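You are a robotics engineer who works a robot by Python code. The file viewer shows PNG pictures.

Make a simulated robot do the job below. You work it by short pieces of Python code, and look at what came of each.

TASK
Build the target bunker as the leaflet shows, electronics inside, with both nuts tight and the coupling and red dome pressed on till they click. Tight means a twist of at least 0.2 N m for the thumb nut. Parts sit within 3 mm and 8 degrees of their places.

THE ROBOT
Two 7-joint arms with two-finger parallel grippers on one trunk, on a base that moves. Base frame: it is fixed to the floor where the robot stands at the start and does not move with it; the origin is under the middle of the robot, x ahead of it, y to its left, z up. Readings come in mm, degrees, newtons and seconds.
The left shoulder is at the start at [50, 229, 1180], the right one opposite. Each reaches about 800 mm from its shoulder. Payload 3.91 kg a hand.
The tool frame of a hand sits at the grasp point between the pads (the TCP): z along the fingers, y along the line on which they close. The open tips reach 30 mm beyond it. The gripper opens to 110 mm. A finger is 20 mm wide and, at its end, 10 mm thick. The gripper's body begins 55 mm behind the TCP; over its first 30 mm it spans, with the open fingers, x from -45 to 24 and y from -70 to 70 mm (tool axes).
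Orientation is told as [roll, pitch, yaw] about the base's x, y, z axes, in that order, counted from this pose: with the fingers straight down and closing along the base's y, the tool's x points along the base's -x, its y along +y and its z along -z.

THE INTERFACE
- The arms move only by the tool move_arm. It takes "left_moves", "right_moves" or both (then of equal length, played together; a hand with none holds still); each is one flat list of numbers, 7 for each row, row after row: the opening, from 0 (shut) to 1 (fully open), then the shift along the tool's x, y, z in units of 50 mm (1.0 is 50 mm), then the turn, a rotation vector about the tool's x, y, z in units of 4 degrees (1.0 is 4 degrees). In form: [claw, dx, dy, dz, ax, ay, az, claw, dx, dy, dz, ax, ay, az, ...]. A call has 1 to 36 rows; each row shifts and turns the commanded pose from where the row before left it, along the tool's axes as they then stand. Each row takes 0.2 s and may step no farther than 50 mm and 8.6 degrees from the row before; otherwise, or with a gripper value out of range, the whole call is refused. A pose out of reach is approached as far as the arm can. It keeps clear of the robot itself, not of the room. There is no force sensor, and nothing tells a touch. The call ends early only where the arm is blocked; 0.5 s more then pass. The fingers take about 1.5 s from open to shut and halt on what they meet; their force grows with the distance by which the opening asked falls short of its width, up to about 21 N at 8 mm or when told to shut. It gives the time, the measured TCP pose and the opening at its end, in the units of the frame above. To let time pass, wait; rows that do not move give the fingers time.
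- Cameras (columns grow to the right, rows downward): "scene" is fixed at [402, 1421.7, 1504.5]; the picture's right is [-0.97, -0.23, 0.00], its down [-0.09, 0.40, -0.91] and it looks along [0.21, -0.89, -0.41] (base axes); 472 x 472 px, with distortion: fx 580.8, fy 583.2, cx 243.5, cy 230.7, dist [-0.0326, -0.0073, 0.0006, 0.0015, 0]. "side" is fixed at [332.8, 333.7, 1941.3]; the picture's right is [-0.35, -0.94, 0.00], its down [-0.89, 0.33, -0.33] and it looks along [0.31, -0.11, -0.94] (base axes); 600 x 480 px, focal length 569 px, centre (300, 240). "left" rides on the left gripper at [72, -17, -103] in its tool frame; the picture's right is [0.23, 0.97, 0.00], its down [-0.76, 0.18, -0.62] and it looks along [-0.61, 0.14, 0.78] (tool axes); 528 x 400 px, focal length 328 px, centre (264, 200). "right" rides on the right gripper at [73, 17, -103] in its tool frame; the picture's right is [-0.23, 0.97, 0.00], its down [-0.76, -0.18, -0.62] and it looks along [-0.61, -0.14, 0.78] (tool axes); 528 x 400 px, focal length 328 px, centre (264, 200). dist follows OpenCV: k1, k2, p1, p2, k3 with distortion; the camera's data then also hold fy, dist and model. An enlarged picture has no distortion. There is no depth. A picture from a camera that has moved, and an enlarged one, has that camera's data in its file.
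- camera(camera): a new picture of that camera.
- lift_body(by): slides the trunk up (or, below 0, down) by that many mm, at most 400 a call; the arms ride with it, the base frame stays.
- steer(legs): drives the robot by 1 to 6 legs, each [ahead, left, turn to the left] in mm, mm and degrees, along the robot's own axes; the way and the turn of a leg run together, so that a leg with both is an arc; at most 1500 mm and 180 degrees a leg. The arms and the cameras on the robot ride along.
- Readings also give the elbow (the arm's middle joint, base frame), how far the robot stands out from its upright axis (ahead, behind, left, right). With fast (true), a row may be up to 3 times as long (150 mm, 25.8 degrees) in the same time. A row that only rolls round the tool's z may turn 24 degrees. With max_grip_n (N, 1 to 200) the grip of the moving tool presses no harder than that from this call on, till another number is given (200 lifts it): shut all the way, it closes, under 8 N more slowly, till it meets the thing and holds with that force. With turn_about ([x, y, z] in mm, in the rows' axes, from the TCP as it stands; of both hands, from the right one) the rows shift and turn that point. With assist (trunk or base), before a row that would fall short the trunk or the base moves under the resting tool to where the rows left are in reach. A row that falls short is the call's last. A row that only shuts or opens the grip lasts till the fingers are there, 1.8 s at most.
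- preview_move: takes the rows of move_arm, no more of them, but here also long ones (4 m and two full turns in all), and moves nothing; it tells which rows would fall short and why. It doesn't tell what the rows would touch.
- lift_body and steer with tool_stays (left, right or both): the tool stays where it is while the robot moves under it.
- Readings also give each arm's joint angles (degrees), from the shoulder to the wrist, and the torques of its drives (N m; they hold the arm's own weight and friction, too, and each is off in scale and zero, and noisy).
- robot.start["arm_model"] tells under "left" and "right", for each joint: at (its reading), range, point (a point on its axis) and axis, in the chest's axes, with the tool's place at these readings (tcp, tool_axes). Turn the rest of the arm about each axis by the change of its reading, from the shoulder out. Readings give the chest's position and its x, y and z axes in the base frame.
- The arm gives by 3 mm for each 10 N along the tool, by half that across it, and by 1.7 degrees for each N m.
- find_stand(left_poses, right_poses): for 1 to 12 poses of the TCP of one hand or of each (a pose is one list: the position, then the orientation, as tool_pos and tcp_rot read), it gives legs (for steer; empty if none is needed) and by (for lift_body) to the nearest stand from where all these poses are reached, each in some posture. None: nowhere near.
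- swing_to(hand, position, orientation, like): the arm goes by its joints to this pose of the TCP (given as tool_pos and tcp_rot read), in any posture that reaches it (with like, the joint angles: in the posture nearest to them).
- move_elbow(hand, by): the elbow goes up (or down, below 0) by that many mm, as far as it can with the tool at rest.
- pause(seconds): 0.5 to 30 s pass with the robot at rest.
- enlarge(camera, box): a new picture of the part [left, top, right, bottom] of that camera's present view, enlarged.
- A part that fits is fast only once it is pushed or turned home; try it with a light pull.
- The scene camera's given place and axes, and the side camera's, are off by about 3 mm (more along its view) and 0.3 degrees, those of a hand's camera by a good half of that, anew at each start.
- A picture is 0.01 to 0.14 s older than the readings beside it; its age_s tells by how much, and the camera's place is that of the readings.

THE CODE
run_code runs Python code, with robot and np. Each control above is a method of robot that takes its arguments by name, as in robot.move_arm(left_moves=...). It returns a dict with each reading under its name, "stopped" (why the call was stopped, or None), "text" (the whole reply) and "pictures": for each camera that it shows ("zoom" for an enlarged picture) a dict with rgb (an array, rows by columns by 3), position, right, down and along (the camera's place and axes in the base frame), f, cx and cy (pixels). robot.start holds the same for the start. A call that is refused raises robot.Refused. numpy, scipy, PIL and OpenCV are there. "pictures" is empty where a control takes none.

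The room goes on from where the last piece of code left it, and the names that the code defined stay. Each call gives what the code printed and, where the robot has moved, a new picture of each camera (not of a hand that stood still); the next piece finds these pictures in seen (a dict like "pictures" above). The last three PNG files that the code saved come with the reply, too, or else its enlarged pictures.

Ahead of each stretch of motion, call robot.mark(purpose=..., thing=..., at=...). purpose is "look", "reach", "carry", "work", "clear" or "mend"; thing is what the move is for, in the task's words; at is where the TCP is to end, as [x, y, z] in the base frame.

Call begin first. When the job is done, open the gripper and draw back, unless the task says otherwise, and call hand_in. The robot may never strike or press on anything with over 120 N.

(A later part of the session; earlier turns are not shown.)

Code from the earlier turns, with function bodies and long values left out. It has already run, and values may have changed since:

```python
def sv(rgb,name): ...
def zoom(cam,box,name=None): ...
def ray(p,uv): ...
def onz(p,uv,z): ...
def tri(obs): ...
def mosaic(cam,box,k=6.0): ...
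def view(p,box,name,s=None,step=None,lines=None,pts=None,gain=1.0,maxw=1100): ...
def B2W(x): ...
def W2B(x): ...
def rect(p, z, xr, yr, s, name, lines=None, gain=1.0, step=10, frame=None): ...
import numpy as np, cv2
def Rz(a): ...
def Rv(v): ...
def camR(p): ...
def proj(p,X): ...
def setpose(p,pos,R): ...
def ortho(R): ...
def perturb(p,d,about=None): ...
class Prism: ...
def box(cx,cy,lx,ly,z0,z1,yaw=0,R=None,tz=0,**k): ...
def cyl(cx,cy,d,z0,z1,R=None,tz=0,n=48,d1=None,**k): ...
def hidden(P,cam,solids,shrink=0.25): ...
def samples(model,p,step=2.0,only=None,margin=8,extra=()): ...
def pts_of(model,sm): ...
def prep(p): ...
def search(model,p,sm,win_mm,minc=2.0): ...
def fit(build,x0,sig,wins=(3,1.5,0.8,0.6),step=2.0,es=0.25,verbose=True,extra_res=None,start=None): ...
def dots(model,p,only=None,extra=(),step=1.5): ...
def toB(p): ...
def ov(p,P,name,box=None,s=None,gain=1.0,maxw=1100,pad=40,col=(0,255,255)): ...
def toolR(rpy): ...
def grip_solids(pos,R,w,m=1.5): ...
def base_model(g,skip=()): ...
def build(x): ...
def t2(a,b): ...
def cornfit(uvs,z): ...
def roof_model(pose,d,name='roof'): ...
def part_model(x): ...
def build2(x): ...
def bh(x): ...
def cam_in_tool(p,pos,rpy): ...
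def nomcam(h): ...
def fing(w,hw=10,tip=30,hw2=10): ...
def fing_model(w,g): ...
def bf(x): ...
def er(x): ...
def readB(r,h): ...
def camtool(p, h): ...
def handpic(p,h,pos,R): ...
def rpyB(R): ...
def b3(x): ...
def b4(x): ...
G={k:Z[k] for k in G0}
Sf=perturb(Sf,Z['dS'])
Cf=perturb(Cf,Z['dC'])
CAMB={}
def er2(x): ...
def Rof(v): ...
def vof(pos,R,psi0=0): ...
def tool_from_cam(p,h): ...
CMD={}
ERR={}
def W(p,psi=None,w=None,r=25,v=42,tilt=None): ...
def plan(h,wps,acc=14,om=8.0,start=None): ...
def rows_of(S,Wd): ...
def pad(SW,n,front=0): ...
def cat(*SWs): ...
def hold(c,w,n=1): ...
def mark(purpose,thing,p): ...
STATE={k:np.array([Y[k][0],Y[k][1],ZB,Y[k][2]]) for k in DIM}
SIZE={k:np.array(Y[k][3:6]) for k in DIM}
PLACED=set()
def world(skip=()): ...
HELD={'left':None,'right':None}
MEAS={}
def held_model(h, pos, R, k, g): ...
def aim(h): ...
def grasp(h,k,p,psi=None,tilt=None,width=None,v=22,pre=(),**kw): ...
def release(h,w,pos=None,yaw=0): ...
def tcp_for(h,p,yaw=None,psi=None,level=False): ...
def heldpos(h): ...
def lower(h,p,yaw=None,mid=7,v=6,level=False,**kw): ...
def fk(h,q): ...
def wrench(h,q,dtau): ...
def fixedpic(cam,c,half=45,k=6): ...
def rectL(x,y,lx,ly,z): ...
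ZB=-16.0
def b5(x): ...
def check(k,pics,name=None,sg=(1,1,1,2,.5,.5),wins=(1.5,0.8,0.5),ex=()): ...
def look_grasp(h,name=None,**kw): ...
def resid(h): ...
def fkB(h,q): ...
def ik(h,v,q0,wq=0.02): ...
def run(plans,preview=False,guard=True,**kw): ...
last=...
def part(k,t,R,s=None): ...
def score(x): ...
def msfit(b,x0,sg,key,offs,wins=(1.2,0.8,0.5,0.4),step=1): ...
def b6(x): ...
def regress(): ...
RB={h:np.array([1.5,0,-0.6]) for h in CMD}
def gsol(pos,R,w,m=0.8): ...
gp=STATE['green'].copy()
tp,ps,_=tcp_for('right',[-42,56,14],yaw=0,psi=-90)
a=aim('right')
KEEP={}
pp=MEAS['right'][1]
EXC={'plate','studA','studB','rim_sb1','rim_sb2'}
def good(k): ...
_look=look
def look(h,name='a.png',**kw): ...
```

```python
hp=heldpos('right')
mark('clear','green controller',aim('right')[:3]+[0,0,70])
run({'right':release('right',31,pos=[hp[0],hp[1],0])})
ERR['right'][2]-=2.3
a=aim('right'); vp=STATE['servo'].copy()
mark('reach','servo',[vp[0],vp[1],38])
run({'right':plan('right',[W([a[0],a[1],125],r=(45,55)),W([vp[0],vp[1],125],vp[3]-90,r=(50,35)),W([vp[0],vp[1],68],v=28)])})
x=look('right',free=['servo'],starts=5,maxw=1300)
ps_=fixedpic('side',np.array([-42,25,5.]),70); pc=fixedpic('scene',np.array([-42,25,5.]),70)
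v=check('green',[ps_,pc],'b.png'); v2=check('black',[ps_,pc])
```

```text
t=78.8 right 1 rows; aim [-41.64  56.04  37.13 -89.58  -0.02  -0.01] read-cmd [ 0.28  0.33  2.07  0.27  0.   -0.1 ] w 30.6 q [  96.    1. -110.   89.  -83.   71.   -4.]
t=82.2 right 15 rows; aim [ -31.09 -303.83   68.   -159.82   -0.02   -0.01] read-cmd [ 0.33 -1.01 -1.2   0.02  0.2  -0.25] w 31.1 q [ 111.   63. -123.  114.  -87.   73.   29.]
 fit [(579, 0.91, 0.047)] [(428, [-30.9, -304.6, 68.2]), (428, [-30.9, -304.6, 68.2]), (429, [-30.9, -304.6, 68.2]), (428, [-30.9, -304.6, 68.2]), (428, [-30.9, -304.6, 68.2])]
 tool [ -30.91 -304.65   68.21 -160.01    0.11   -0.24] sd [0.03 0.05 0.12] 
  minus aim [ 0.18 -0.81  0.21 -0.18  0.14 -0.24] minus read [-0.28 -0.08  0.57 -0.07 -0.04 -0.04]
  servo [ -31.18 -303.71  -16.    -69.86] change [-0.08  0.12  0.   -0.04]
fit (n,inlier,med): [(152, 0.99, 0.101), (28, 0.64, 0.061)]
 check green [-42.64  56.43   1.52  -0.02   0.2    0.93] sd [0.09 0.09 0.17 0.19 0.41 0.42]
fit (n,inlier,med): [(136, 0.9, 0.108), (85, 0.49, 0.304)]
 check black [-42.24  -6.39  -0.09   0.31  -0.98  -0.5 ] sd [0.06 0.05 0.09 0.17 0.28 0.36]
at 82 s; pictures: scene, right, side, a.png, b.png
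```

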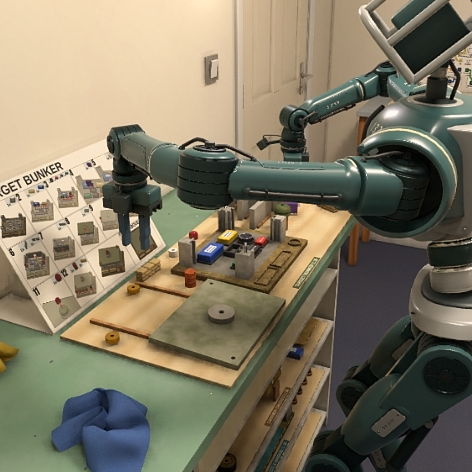

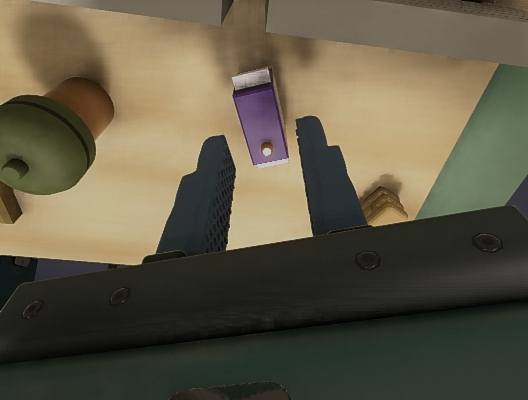

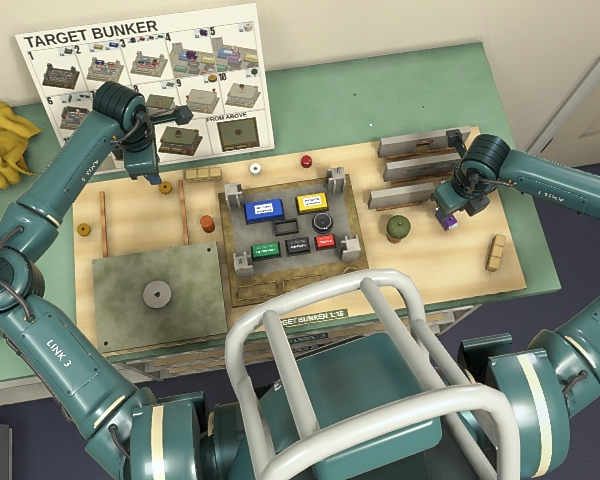

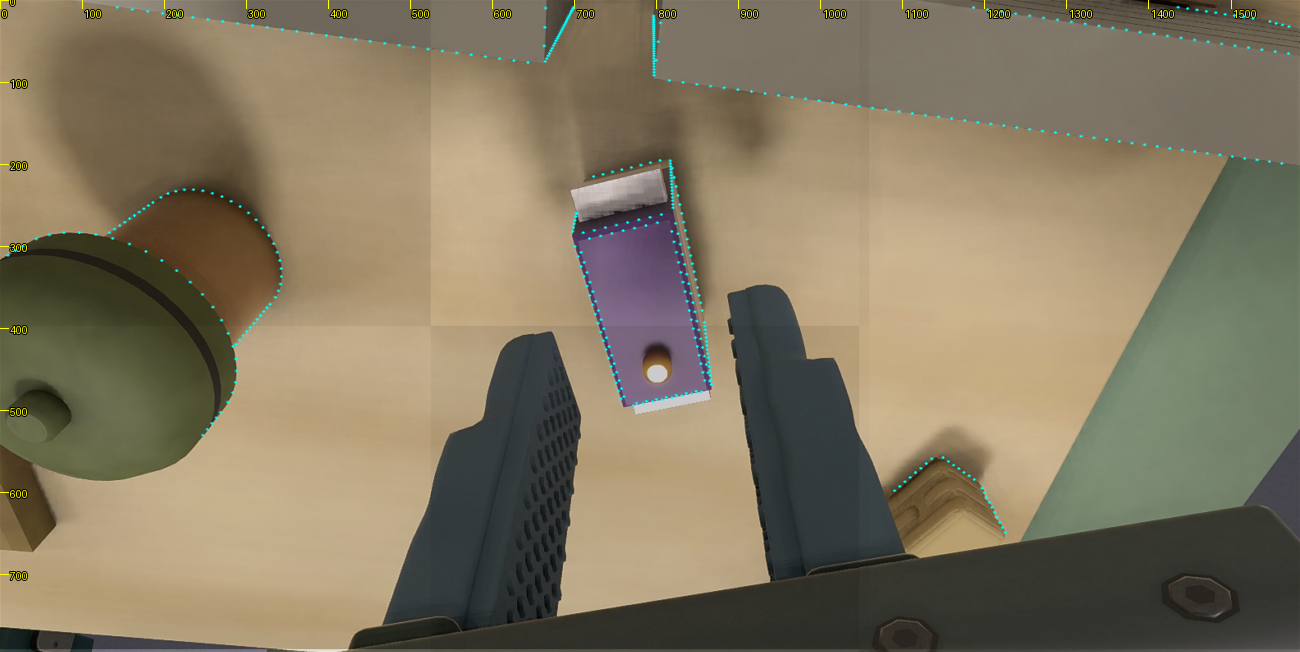

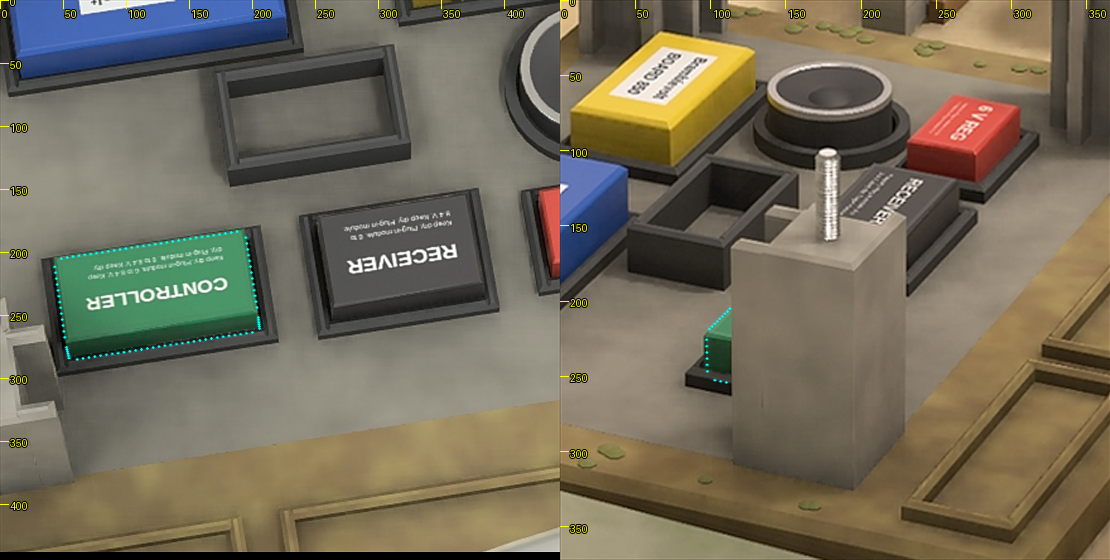

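```python
xx,pp,m,ex=MEAS['right']; v=xx['t']
p6=mosaic('right',[235,120,300,180],6); prep(p6); p6=handpic(p6,'right',v[:3],Rof(v)); view(p6,None,'b.png',maxw=700,gain=1.3)
vp=STATE['servo'].copy(); sc_=vp[:3]+Rz(vp[3])@[0,-10,0]
def b7(x):
    m={'s':cyl(x['p'][0],x['p'][1],x['d'][0],19.8,x['p'][2]-1,use='VS',n=32),'t':cyl(x['p'][0],x['p'][1],x['d'][1],x['p'][2]-.01,x['p'][2],use='top',n=32,occ=False)}
    return [(m,p,None,()) for p in (p6,Sf,CAMB['right'])]+[({'s':m['s']},Cf,None,())]
x=msfit(b7,dict(p=np.array([sc_[0],sc_[1],25.]),d=np.array([6,4.])),dict(p=[1,1,1],d=[.5,.5]),'p',[(0,0,0),(0,0,1),(0,0,-1)],step=0.4); print(x['p'],x['d'],x['_info'],sc_,Rz(-vp[3])@(x['p']-vp[:3]))
grasp('right','servo',[vp[0],vp[1],ZB+54],vp[3]-90,width=20,v=18)
x=look('right',None,gsig=(1.5,.3,.5,.5,.2,.3))
tp,ps,_=tcp_for('right',[0,10,25],yaw=0,psi=-90); print(tp,ps)
mark('carry','servo',tp-[0,0,25])
a=aim('right')
run({'right':plan('right',[W([a[0],a[1],142],r=(35,45)),W([tp[0],tp[1],142],ps,r=(55,35)),W(tp,v=28)])})
x=look('right',starts=5,gsig=(.5,.2,.3,.5,.2,.4),maxw=1300)
```

```text
[ -40.53 -307.13   24.8 ] [6.05 4.27] [(40, 1.0, 0.04), (40, 1.0, 0.028), (40, 1.0, 0.055), (8, 1.0, 0.02)] [ -40.57 -307.15  -16.  ] [-0.01 -9.96 40.8 ]
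t=83.8 right 6 rows; aim [ -31.18 -303.71   38.   -159.86    0.11   -0.24] read-cmd [ 0.3   0.14  0.31 -0.03  0.2  -0.25] w 19.4 q [ 107.   62. -124.  114.  -90.   70.   30.]
 gripped servo w 19.4 g [  0.25   0.   -54.    90.     0.02  -0.27]
 fit [(467, 0.94, 0.036)] [(355, [-31.6, -302.9, 38.5]), (355, [-31.6, -302.9, 38.5]), (352, [-31.6, -302.9, 38.5])]
 tool [ -31.64 -302.87   38.54 -159.98    0.08   -0.25] sd [0.03 0.03 0.14] 
  minus aim [-0.47  0.84  0.54 -0.11 -0.03 -0.01] minus read [-0.13 -0.75  0.58 -0.07 -0.07 -0.02]
 held servo [  0.19  -0.09 -54.23  89.99  -0.03  -0.55] sd [0.12 0.07 0.21] change [-0.06 -0.09 -0.23 -0.01 -0.05 -0.28]
 part at [ -31.62 -302.78  -15.69  -69.99   -0.08    0.27]
[-0.15 10.12 79.23] -89.9878904665778
t=87.3 right 16 rows; aim [ -0.15  10.12  79.23 -89.99   0.08  -0.25] read-cmd [ 0.89 -0.35  0.82 -0.01 -0.1  -0.1 ] w 19.5 q [ 100.    9. -108.   89.  -79.   74.  -13.]
 fit [(802, 0.87, 0.036)] [(576, [0.5, 10.5, 79.2]), (576, [0.5, 10.5, 79.2]), (576, [0.5, 10.5, 79.2]), (576, [0.5, 10.5, 79.2]), (576, [0.5, 10.5, 79.2])]
 tool [  0.54  10.53  79.21 -89.87  -0.1   -0.03] sd [0.06 0.05 0.04] 
  minus aim [ 0.69  0.41 -0.02  0.11 -0.18  0.22] minus read [-0.85  0.37 -0.42 -0.08 -0.01  0.07]
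 held servo [  0.15  -0.09 -54.2   90.    -0.03  -0.54] sd [0.11 0.06 0.18] change [-0.04 -0.01  0.03  0.01  0.    0.01]
 part at [ 0.48 10.27 25.01  0.12 -0.65 -0.  ]
at 87 s; pictures: scene, right, side, b.png, a.png
```

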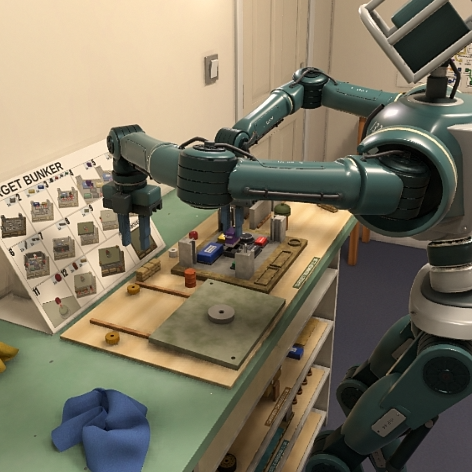

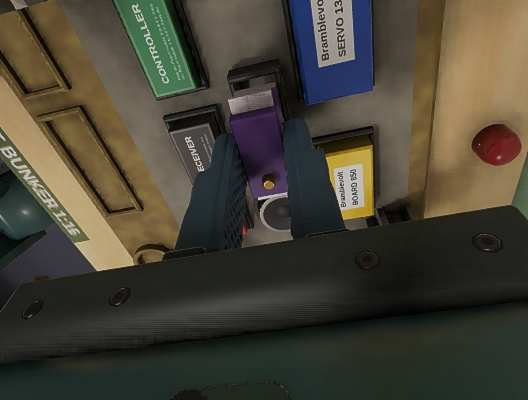

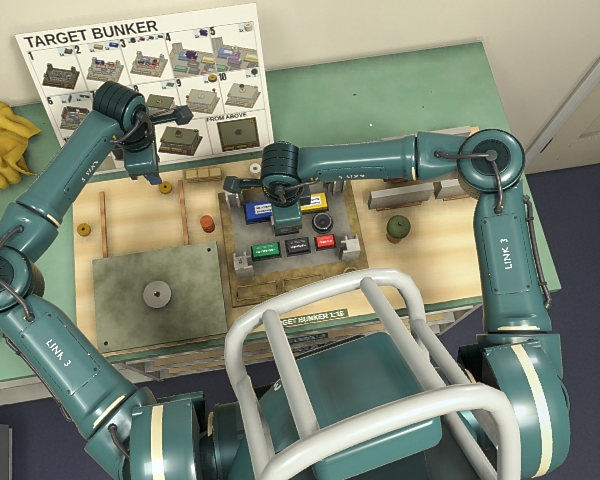

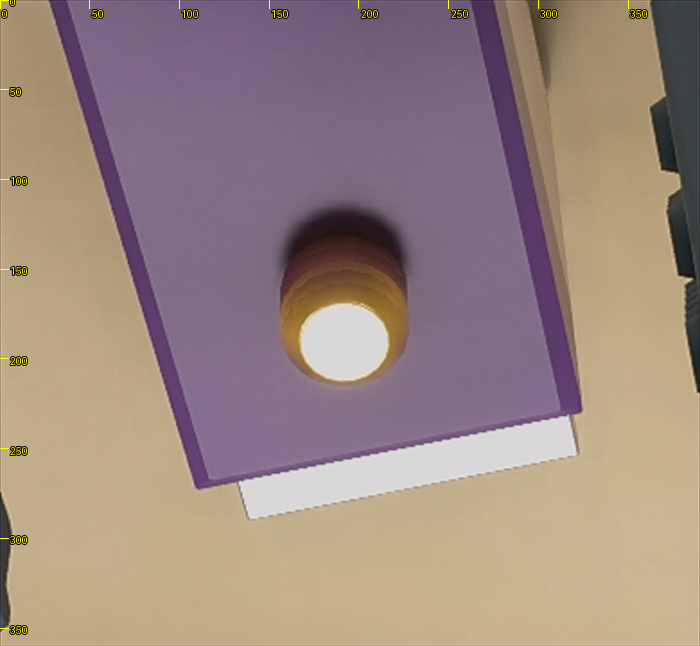

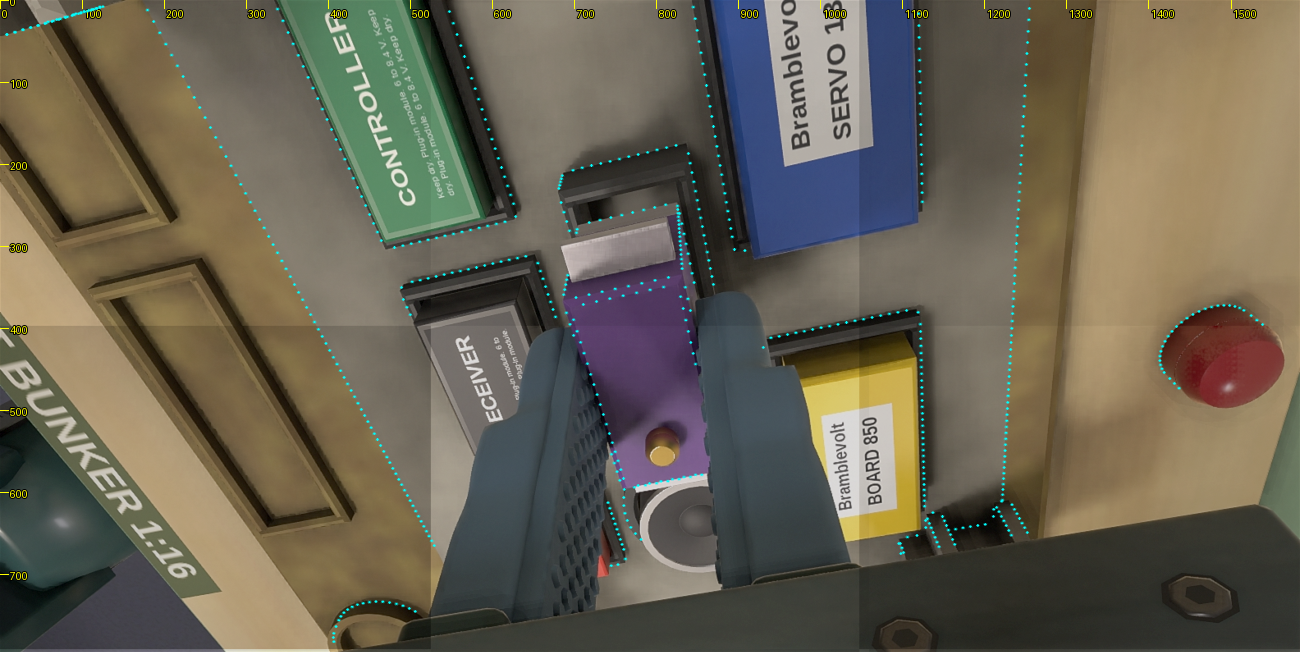

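```python
def check(k,pics,name=None,sg=(1,1,1,2,.5,.5),wins=(1.5,0.8,0.5),ex=None,nobot=True,v0=None):
    Wm=world(skip=[k]+[v[0] for v in HELD.values() if v]); keys=set(part(k,np.zeros(3),np.eye(3)))
    exs=ex if ex is not None else [()]*len(pics)
    def b(x):
        v=x['v']; pm=part(k,v[:3],Rv([v[4],v[5],0])@Rz(v[3]))
        if nobot and k in PLACED and k in ('blue','yel','green','black','red','servo','spk','bar','sbL','sbR'):
            hh=13 if k=='servo' else 4.2; s=SIZE[k]
            occ=[cyl(v[0],v[1],s[0]+1,-1,hh)] if k in('spk','bar') else [box(v[0],v[1],s[0]+1,s[1]+1,-1,hh,v[3])]
        else: occ=[]
        return [({**Wm,**pm},p,lambda n:n in keys,list(e)+occ) for p,e in zip(pics,exs)]
    x=fit(b,dict(v=np.r_[STATE[k],0,0] if v0 is None else np.array(v0,float)),dict(v=list(sg)),wins=wins,step=1); print(' check',k,x['v'],'sd',x['_sd']['v'])
    if name:
        ims=[ov(p,dots(m,p,o,e),None,maxw=560,gain=1.3,pad=50) for m,p,o,e in b(x) if len(dots(m,p,o,e))]
        Hh=max(i.shape[0] for i in ims); sv(np.hstack([np.pad(i,((0,Hh-i.shape[0]),(0,0),(0,0))) for i in ims]),name)
    return x['v']
xx,pp,m,ex=MEAS['right']
v=check('green',[ps_,pc,pp],'b.png',ex=[(),(),ex]); v=check('black',[ps_,pc,pp],ex=[(),(),ex])
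lower('right',[0,10,-0.6],yaw=0,mid=17,v=7)
x=look('right',wins=(1.8,1.2,0.8,0.5,0.4),maxw=900,gsig=(.3,.2,.2,.5,.2,.3))
```

```text
fit (n,inlier,med): [(98, 1.0, 0.03), (22, 0.18, 0.66), (69, 1.0, 0.042)]
 check green [-41.49  56.5   -0.9   -0.1    0.24  -0.14] sd [0.08 0.06 0.07 0.11 0.25 0.48]
fit (n,inlier,med): [(74, 0.78, 0.07), (47, 0.43, 0.512), (41, 0.95, 0.026)]
 check black [-41.46  -5.9    0.46   0.22   0.37   0.12] sd [0.07 0.07 0.07 0.17 0.25 0.4 ]
t=88.6 right 5 rows; aim [  0.06  10.25  53.6  -90.    -0.1   -0.03] read-cmd [-0.45  1.41  1.23  0.11  0.   -0.1 ] w 19.5 q [  98.    8. -109.   88.  -82.   72.  -12.]
 fit [(613, 0.92, 0.025)] [(462, [-0.3, 10.2, 54.3]), (462, [-0.3, 10.2, 54.3]), (462, [-0.3, 10.2, 54.3])]
 tool [ -0.3   10.21  54.32 -89.92  -0.04  -0.04] sd [0.05 0.04 0.04] 
  minus aim [-0.37 -0.04  0.72  0.08  0.06 -0.01] minus read [-0.14 -0.98  0.73 -0.12 -0.04  0.07]
 held servo [  0.14  -0.1  -54.19  90.    -0.05  -0.54] sd [0.16 0.1  0.16] change [-0.01 -0.01  0.01  0.   -0.02  0.  ]
 part at [-0.36 10.03  0.13  0.08 -0.59  0.01]
at 89 s; pictures: scene, right, side, b.png, a.png
```

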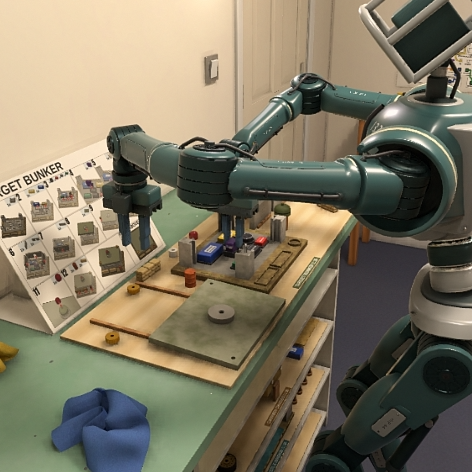

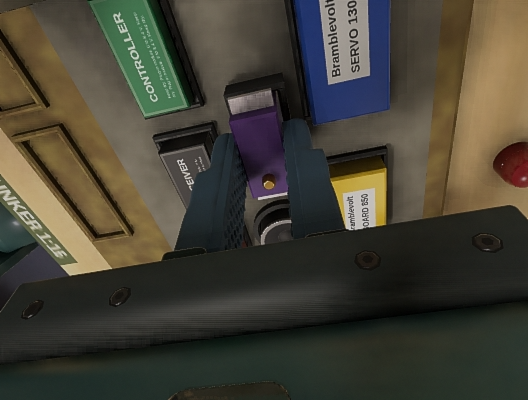

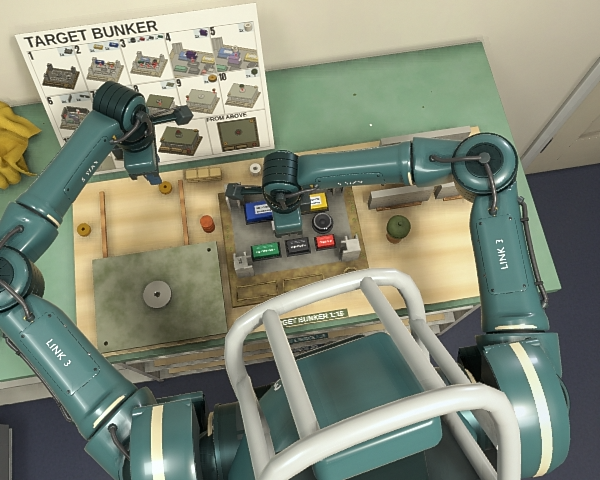

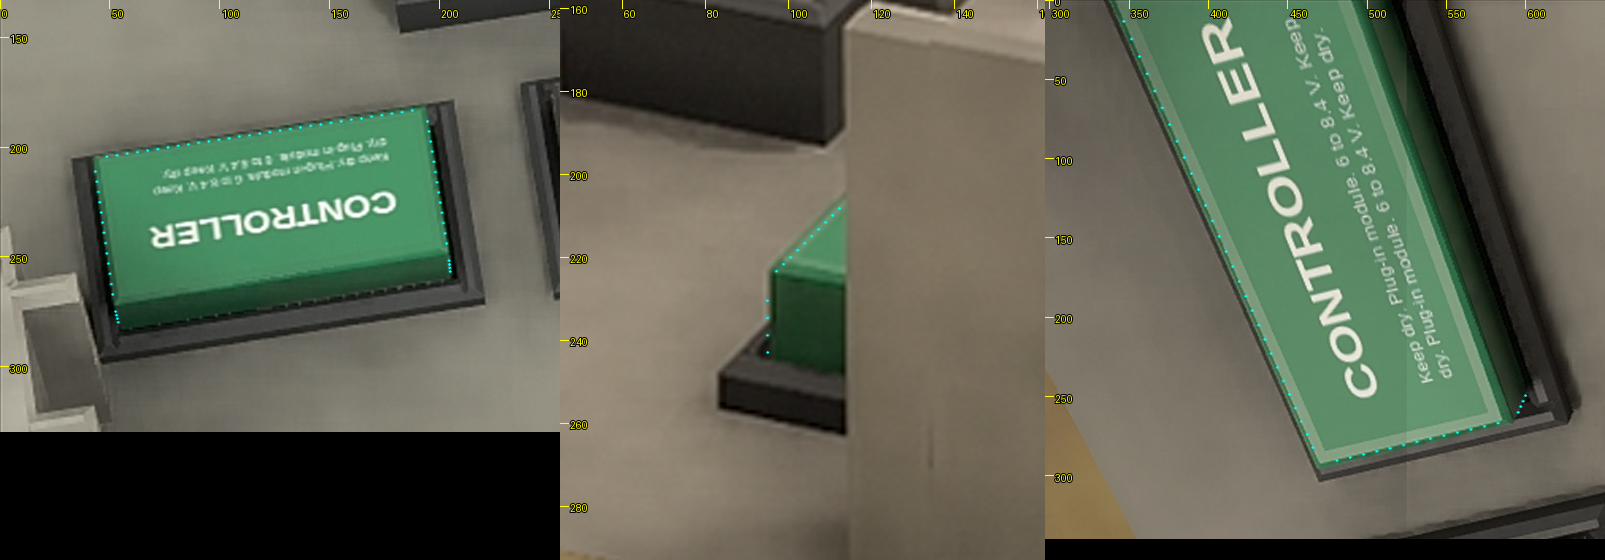

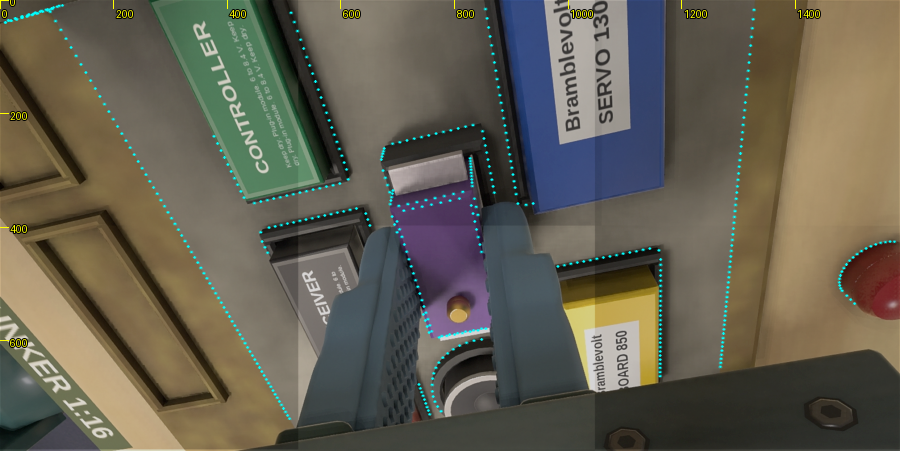

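```python
STATE['green']=np.array([-41.8,56.3,0,0]); STATE['black']=np.array([-41.9,-6.1,0,0.2])
hp=heldpos('right')
mark('clear','servo',aim('right')[:3]+[0,0,70])
run({'right':release('right',26.5,pos=[hp[0],hp[1],0])})
ERR['right'][2]-=0.7
a=aim('right'); wp=STATE['wS2'].copy(); cp=STATE['coupl'].copy()
PR=plan('right',[W([a[0],a[1],128],r=(30,45)),W([wp[0],wp[1],128],-90,r=(50,25)),W([wp[0],wp[1],92],v=25)])
PL=plan('left',[W([cp[0],cp[1],125],90,r=(50,40)),W([cp[0],cp[1],48],v=28)])
PL=pad(PL,len(PL[1])+6,front=6)
mark('reach','coupling',[cp[0],cp[1],20])
run({'left':PL,'right':PR})
x=look('left',free=['coupl'],starts=5,maxw=1100)
```

```text
t=89.1 right 1 rows; aim [ -0.3   10.21  54.32 -89.92  -0.04  -0.04] read-cmd [-0.2   0.64 -0.17  0.11  0.   -0.1 ] w 26.3 q [  98.    8. -109.   88.  -82.   72.  -12.]
t=92.7 left 16 rows; aim [139.8   52.32  48.    90.    -0.06  -0.09] read-cmd [-0.82 -0.76  0.2  -0.08 -0.1   0.  ] w 34.0 q [  90.    9. -103.   56.  -83.   79.  -45.]
t=92.7 right 16 rows; aim [  25.17 -360.34   92.    -90.     -0.04   -0.04] read-cmd [-0.54  0.06 -0.45  0.19  0.   -0.1 ] w 26.3 q [ 106.   63. -114.   98.  -84.   80.  -56.]
 fit [(420, 0.92, 0.042)] [(313, [139.2, 52.0, 47.7]), (313, [139.2, 52.0, 47.7]), (313, [139.2, 52.0, 47.7]), (313, [139.2, 52.0, 47.7]), (313, [139.2, 52.0, 47.7])]
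 tool [139.22  51.99  47.69  89.72  -0.01   0.  ] sd [0.05 0.09 0.16] 
  minus aim [-0.58 -0.33 -0.31 -0.28  0.05  0.09] minus read [-0.58  0.04 -0.38  0.05  0.09  0.05]
  coupl [139.83  52.4  -16.     0.  ] change [0.03 0.08 0.   0.  ]
at 93 s; pictures: scene, right, left, side, a.png
```

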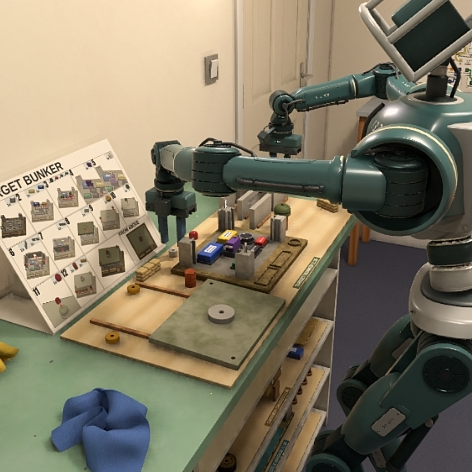

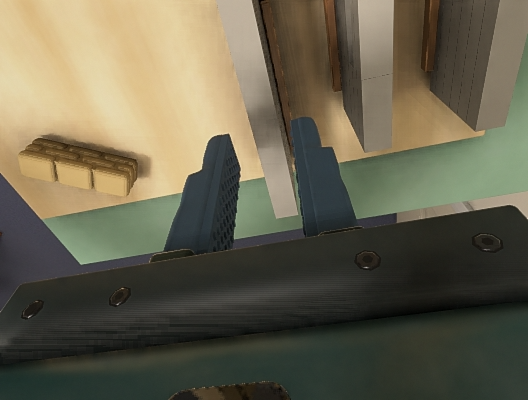

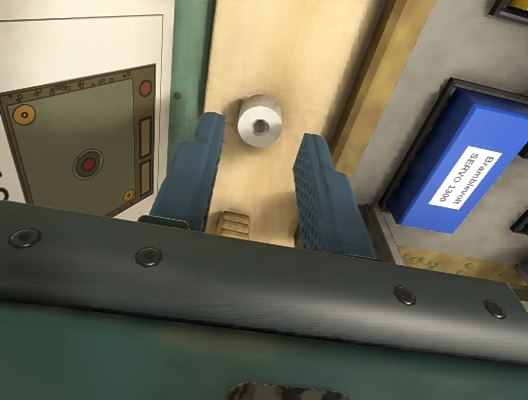

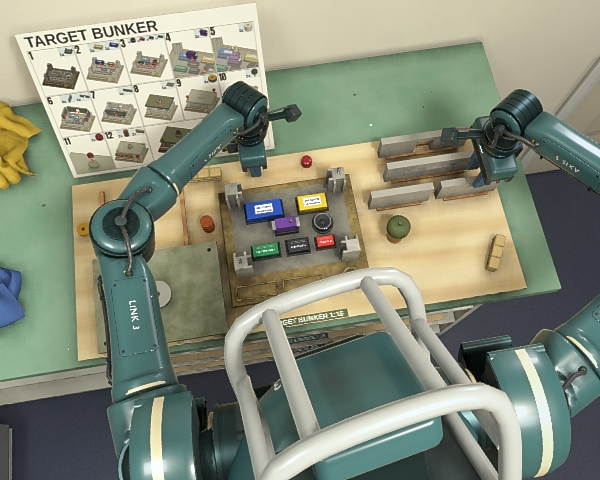

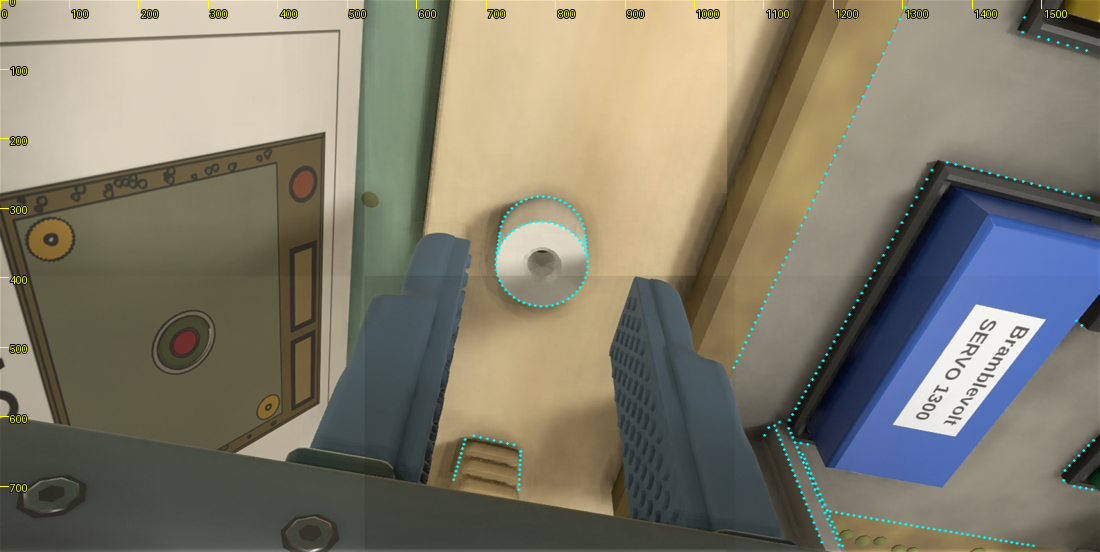

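```python
c=np.array([0,5,35.]); ps_=fixedpic('side',c,40); pc=fixedpic('scene',c,40)
def spl(pics,p0,exs=None):
    def b(x):
        m={'s':cyl(x['p'][0],x['p'][1],6.05,x['p'][2]-5,x['p'][2]-1,use='VS',n=32),'t':cyl(x['p'][0],x['p'][1],4.27,x['p'][2]-.01,x['p'][2],use='top',n=32,occ=False)}
        return [({'s':m['s']} if p['cam']=='scene' else m,p,None,() if exs is None else exs[i]) for i,p in enumerate(pics)]
    x=msfit(b,dict(p=np.array(p0,float)),dict(p=[1,1,.15]),'p',[(0,0),(.6,0),(-.6,0),(0,.6),(0,-.6)],step=0.4); print(' spline',x['p'],x['_sd']['p'],x['_info']); return x['p']
SPL=spl([ps_,pc],[0,0,40.9]); v=check('servo',[ps_,pc],'b.png')
cp=STATE['coupl'].copy()
grasp('left','coupl',[cp[0],cp[1],ZB+35.5],90,width=22,v=18)
x=look('left',None,gsig=(1.5,.3,.5,0,.2,.3))
tp,ps,_=tcp_for('left',[SPL[0],SPL[1],54],psi=90); print(tp,ps)
mark('carry','coupling',tp-[0,0,18])
a=aim('left')
run({'left':plan('left',[W([a[0],a[1],118],r=(40,35)),W([tp[0],tp[1],118],ps,r=(45,20)),W(tp,v=20)])})
x=look('left',starts=5,gsig=(.5,.2,.3,0,.2,.5),maxw=1300)
```

```text
spline [-0.43  0.45 40.9 ] [0.08 0.07 0.14] [(40, 0.78, 0.193), (8, 1.0, 0.027)]
fit (n,inlier,med): [(256, 0.79, 0.052), (239, 0.98, 0.034)]
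 check servo [-0.3  10.4   0.12  0.   -0.07 -0.11] sd [0.08 0.07 0.04 0.1  0.11 0.14]
t=94.4 left 6 rows; aim [139.83  52.4   19.5   90.    -0.01   0.  ] read-cmd [-0.71  0.89  0.69 -0.06  0.    0.  ] w 21.1 q [  87.    8. -104.   54.  -84.   77.  -45.]
 gripped coupl w 21.1 g [  0.01   0.   -35.5    0.    -0.    -0.01]
 fit [(245, 0.97, 0.041)] [(195, [140.5, 53.0, 19.7]), (195, [140.5, 53.0, 19.7]), (194, [140.5, 53.0, 19.7])]
 tool [140.45  52.98  19.67  90.17  -0.02   0.12] sd [0.1  0.17 0.23] 
  minus aim [ 0.63  0.58  0.17  0.17 -0.01  0.11] minus read [ 0.17 -0.74 -0.46  0.15 -0.04  0.1 ]
 held coupl [ -0.94   0.07 -35.38   0.    -0.03   0.02] sd [0.18 0.08 0.31] change [-0.95  0.07  0.12  0.   -0.02  0.03]
 part at [140.32  52.03 -15.71  90.17  -0.04   0.09]
[-0.29  1.4  89.38] 90
t=96.7 left 10 rows; aim [-0.29  1.4  89.38 90.   -0.02  0.12] read-cmd [-1.63  0.14  0.08  0.11  0.    0.  ] w 21.1 q [  98.   16. -102.   94.  -83.   79.  -13.]
 fit [(848, 0.87, 0.037)] [(603, [-1.5, 1.1, 90.0]), (603, [-1.5, 1.1, 90.0]), (603, [-1.5, 1.1, 90.0]), (603, [-1.5, 1.1, 90.0]), (603, [-1.5, 1.1, 90.0])]
 tool [-1.49  1.07 89.97 90.08 -0.02 -0.03] sd [0.06 0.05 0.04] 
  minus aim [-1.21 -0.34  0.59  0.08 -0.   -0.14] minus read [-0.54 -0.28  0.64  0.05  0.07  0.01]
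 held coupl [ -1.02   0.03 -35.35   0.    -0.03   0.09] sd [0.13 0.07 0.23] change [-0.08 -0.03  0.03  0.   -0.    0.08]
 part at [-1.51  0.04 54.62 90.08 -0.11 -0.06]
at 97 s; pictures: scene, left, side, b.png, a.png
```

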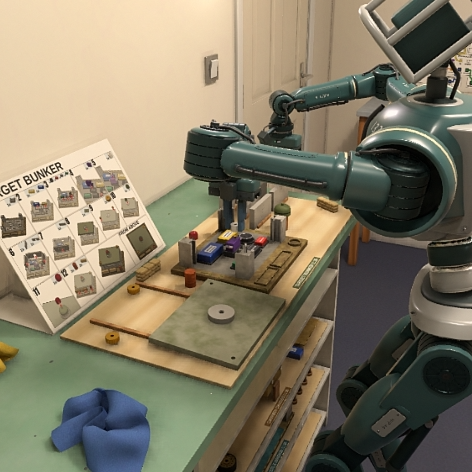

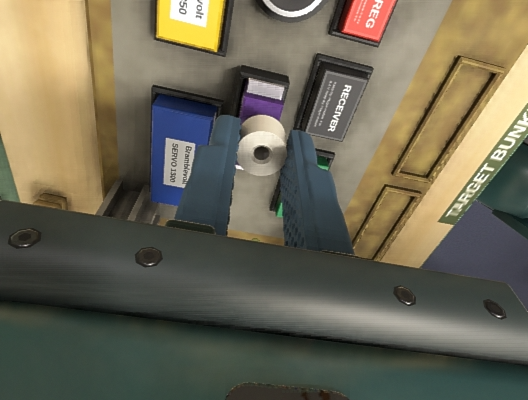

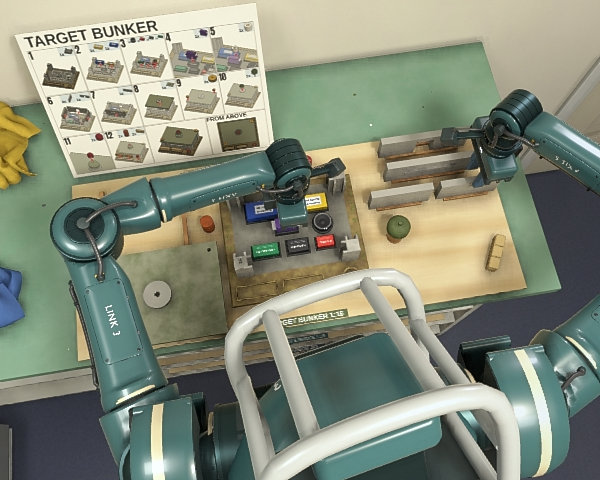

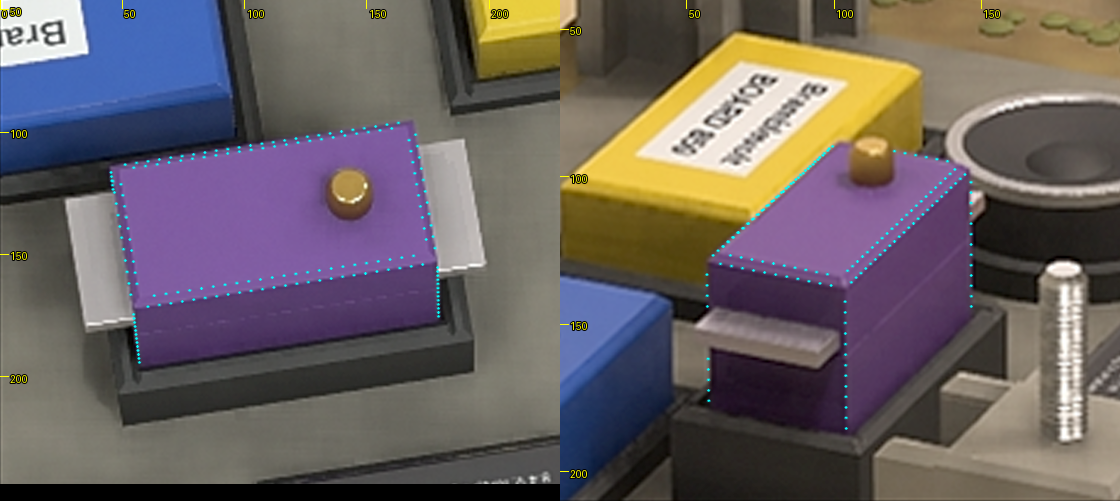

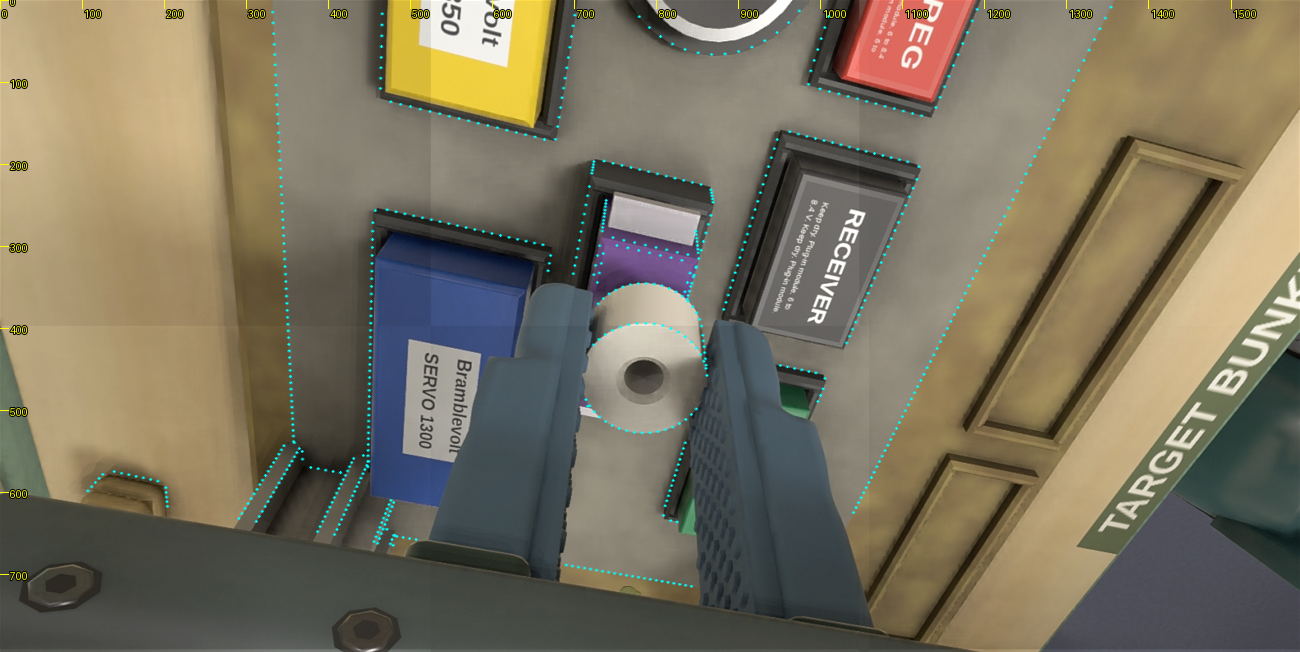

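```python
SPL=np.array([-0.36,0.4,41.0]); STATE['servo']=np.array([-0.33,10.4,0.1,0])
def toward(h,p,gain=0.7,z=None):
    hp=heldpos(h); q=hp[:2]+gain*(np.asarray(p[:2])-hp[:2]); return [q[0],q[1],p[2] if z is None else z]
lower('left',toward('left',SPL,0.7,41.8),mid=5,v=5)
x=look('left',wins=(1.8,1.2,0.8,0.5,0.4),maxw=900,gsig=(.3,.2,.2,0,.2,.3))
```

```text
t=97.8 left 4 rows; aim [-0.69  1.32 77.15 90.08 -0.02 -0.03] read-cmd [-0.42  1.08  0.5   0.11  0.    0.  ] w 21.1 q [  96.   16. -103.   94.  -84.   78.  -14.]
 fit [(746, 0.91, 0.037)] [(545, [0.5, 2.3, 76.5]), (545, [0.5, 2.3, 76.5]), (302, [0.1, 1.5, 78.5])]
 tool [ 0.5   2.31 76.49 90.08  0.02 -0.04] sd [0.05 0.05 0.04] 
  minus aim [ 1.19  0.99 -0.66 -0.    0.04 -0.01] minus read [-0.6  -0.37 -0.36  0.1   0.01  0.01]
 held coupl [ -1.04   0.03 -35.32   0.    -0.04   0.15] sd [0.1  0.06 0.17] change [-0.02 -0.    0.03  0.   -0.01  0.06]
 part at [ 0.49  1.28 41.17 90.08 -0.13 -0.07]
at 98 s; pictures: scene, left, side, a.png
```

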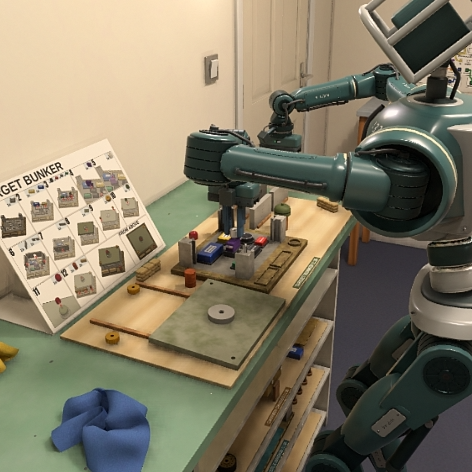

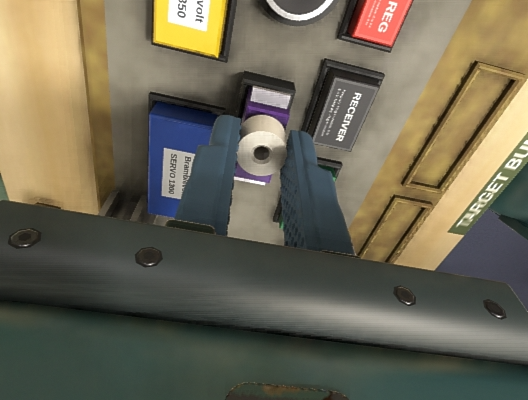

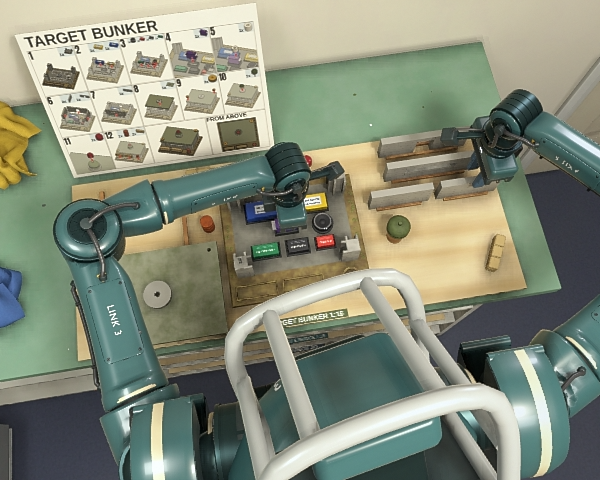

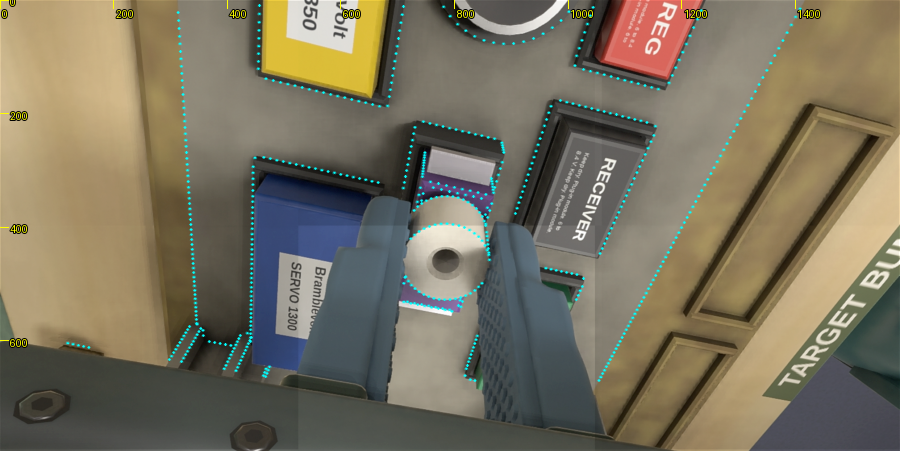

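```python
hp=heldpos('left'); q=toward('left',SPL,0.65,41.2); tp,ps,_=tcp_for('left',q)
mark('work','coupling',tp-[0,0,5])
ERR0=ERR['left'].copy(); tq0=np.array(last['left_joint torques'])
run({'left':plan('left',[W(tp,r=0.2,v=2),W(tp-[0,0,8.2],v=2.5)],acc=3)})
def lookc(h,name='a.png',**kw):
    # in contact: start the fit from the readings
    keep=ERR[h].copy(); v=vof(*readB(last,h),CMD[h][3]); ERR[h][2]=v[2]+RB[h][2]-CMD[h][2]
    kw.setdefault('starts',5); x=look(h,name,**kw); d=ERR[h]-keep; print('  give',d[:3],'turn',d[3:],'-> about %.0f N'%(d[2]/0.3)); ERR[h]=keep; return x
x=lookc('left',gsig=(.3,.2,1.0,0,.2,.5),maxw=900)
print(wrench('left',last['left_joint angles'],np.array(last['left_joint torques'])-tq0))
pc=fixedpic('scene',np.array([0,0,40.]),30); m=MEAS['left'][2]; ov(pc,dots(m,pc,lambda k:k[:5] in('coupl','servo'),MEAS['left'][3]),'b.png',box=[0,0,*pc['rgb'].shape[1::-1]],maxw=700,gain=1.4)
```

```text
t=99.1 left 5 rows; aim [-0.06  1.74 68.32 90.08  0.02 -0.04] read-cmd [-0.84 -0.16  2.67  0.11 -0.   -0.1 ] w 21.1 q [  96.   16. -104.   94.  -85.   78.  -13.]
 fit [(693, 0.9, 0.05)] [(478, [-0.4, 0.9, 71.6]), (478, [-0.4, 0.9, 71.6]), (478, [-0.4, 0.9, 71.6]), (478, [-0.4, 0.9, 71.6]), (478, [-0.4, 0.9, 71.6])]
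 tool [-0.38  0.94 71.61 90.11 -0.06 -0.09] sd [0.05 0.06 0.04] 
  minus aim [-0.33 -0.8   1.01  0.03 -0.08 -0.05] minus read [ 0.27 -0.5   0.3   0.09 -0.03 -0.04]
 held coupl [ -1.06   0.02 -35.27   0.    -0.03   0.15] sd [0.16 0.07 0.31] change [-0.02 -0.01  0.05  0.    0.   -0.  ]
 part at [-0.35 -0.16 36.35 90.11 -0.21 -0.13]
  give [-0.33 -0.8   3.29] turn [ 0.03 -0.08 -0.05] -> about 11 N
[-0.42 -0.77 -6.85  0.18 -0.36  0.02]
at 99 s; pictures: scene, left, side, a.png, b.png
```

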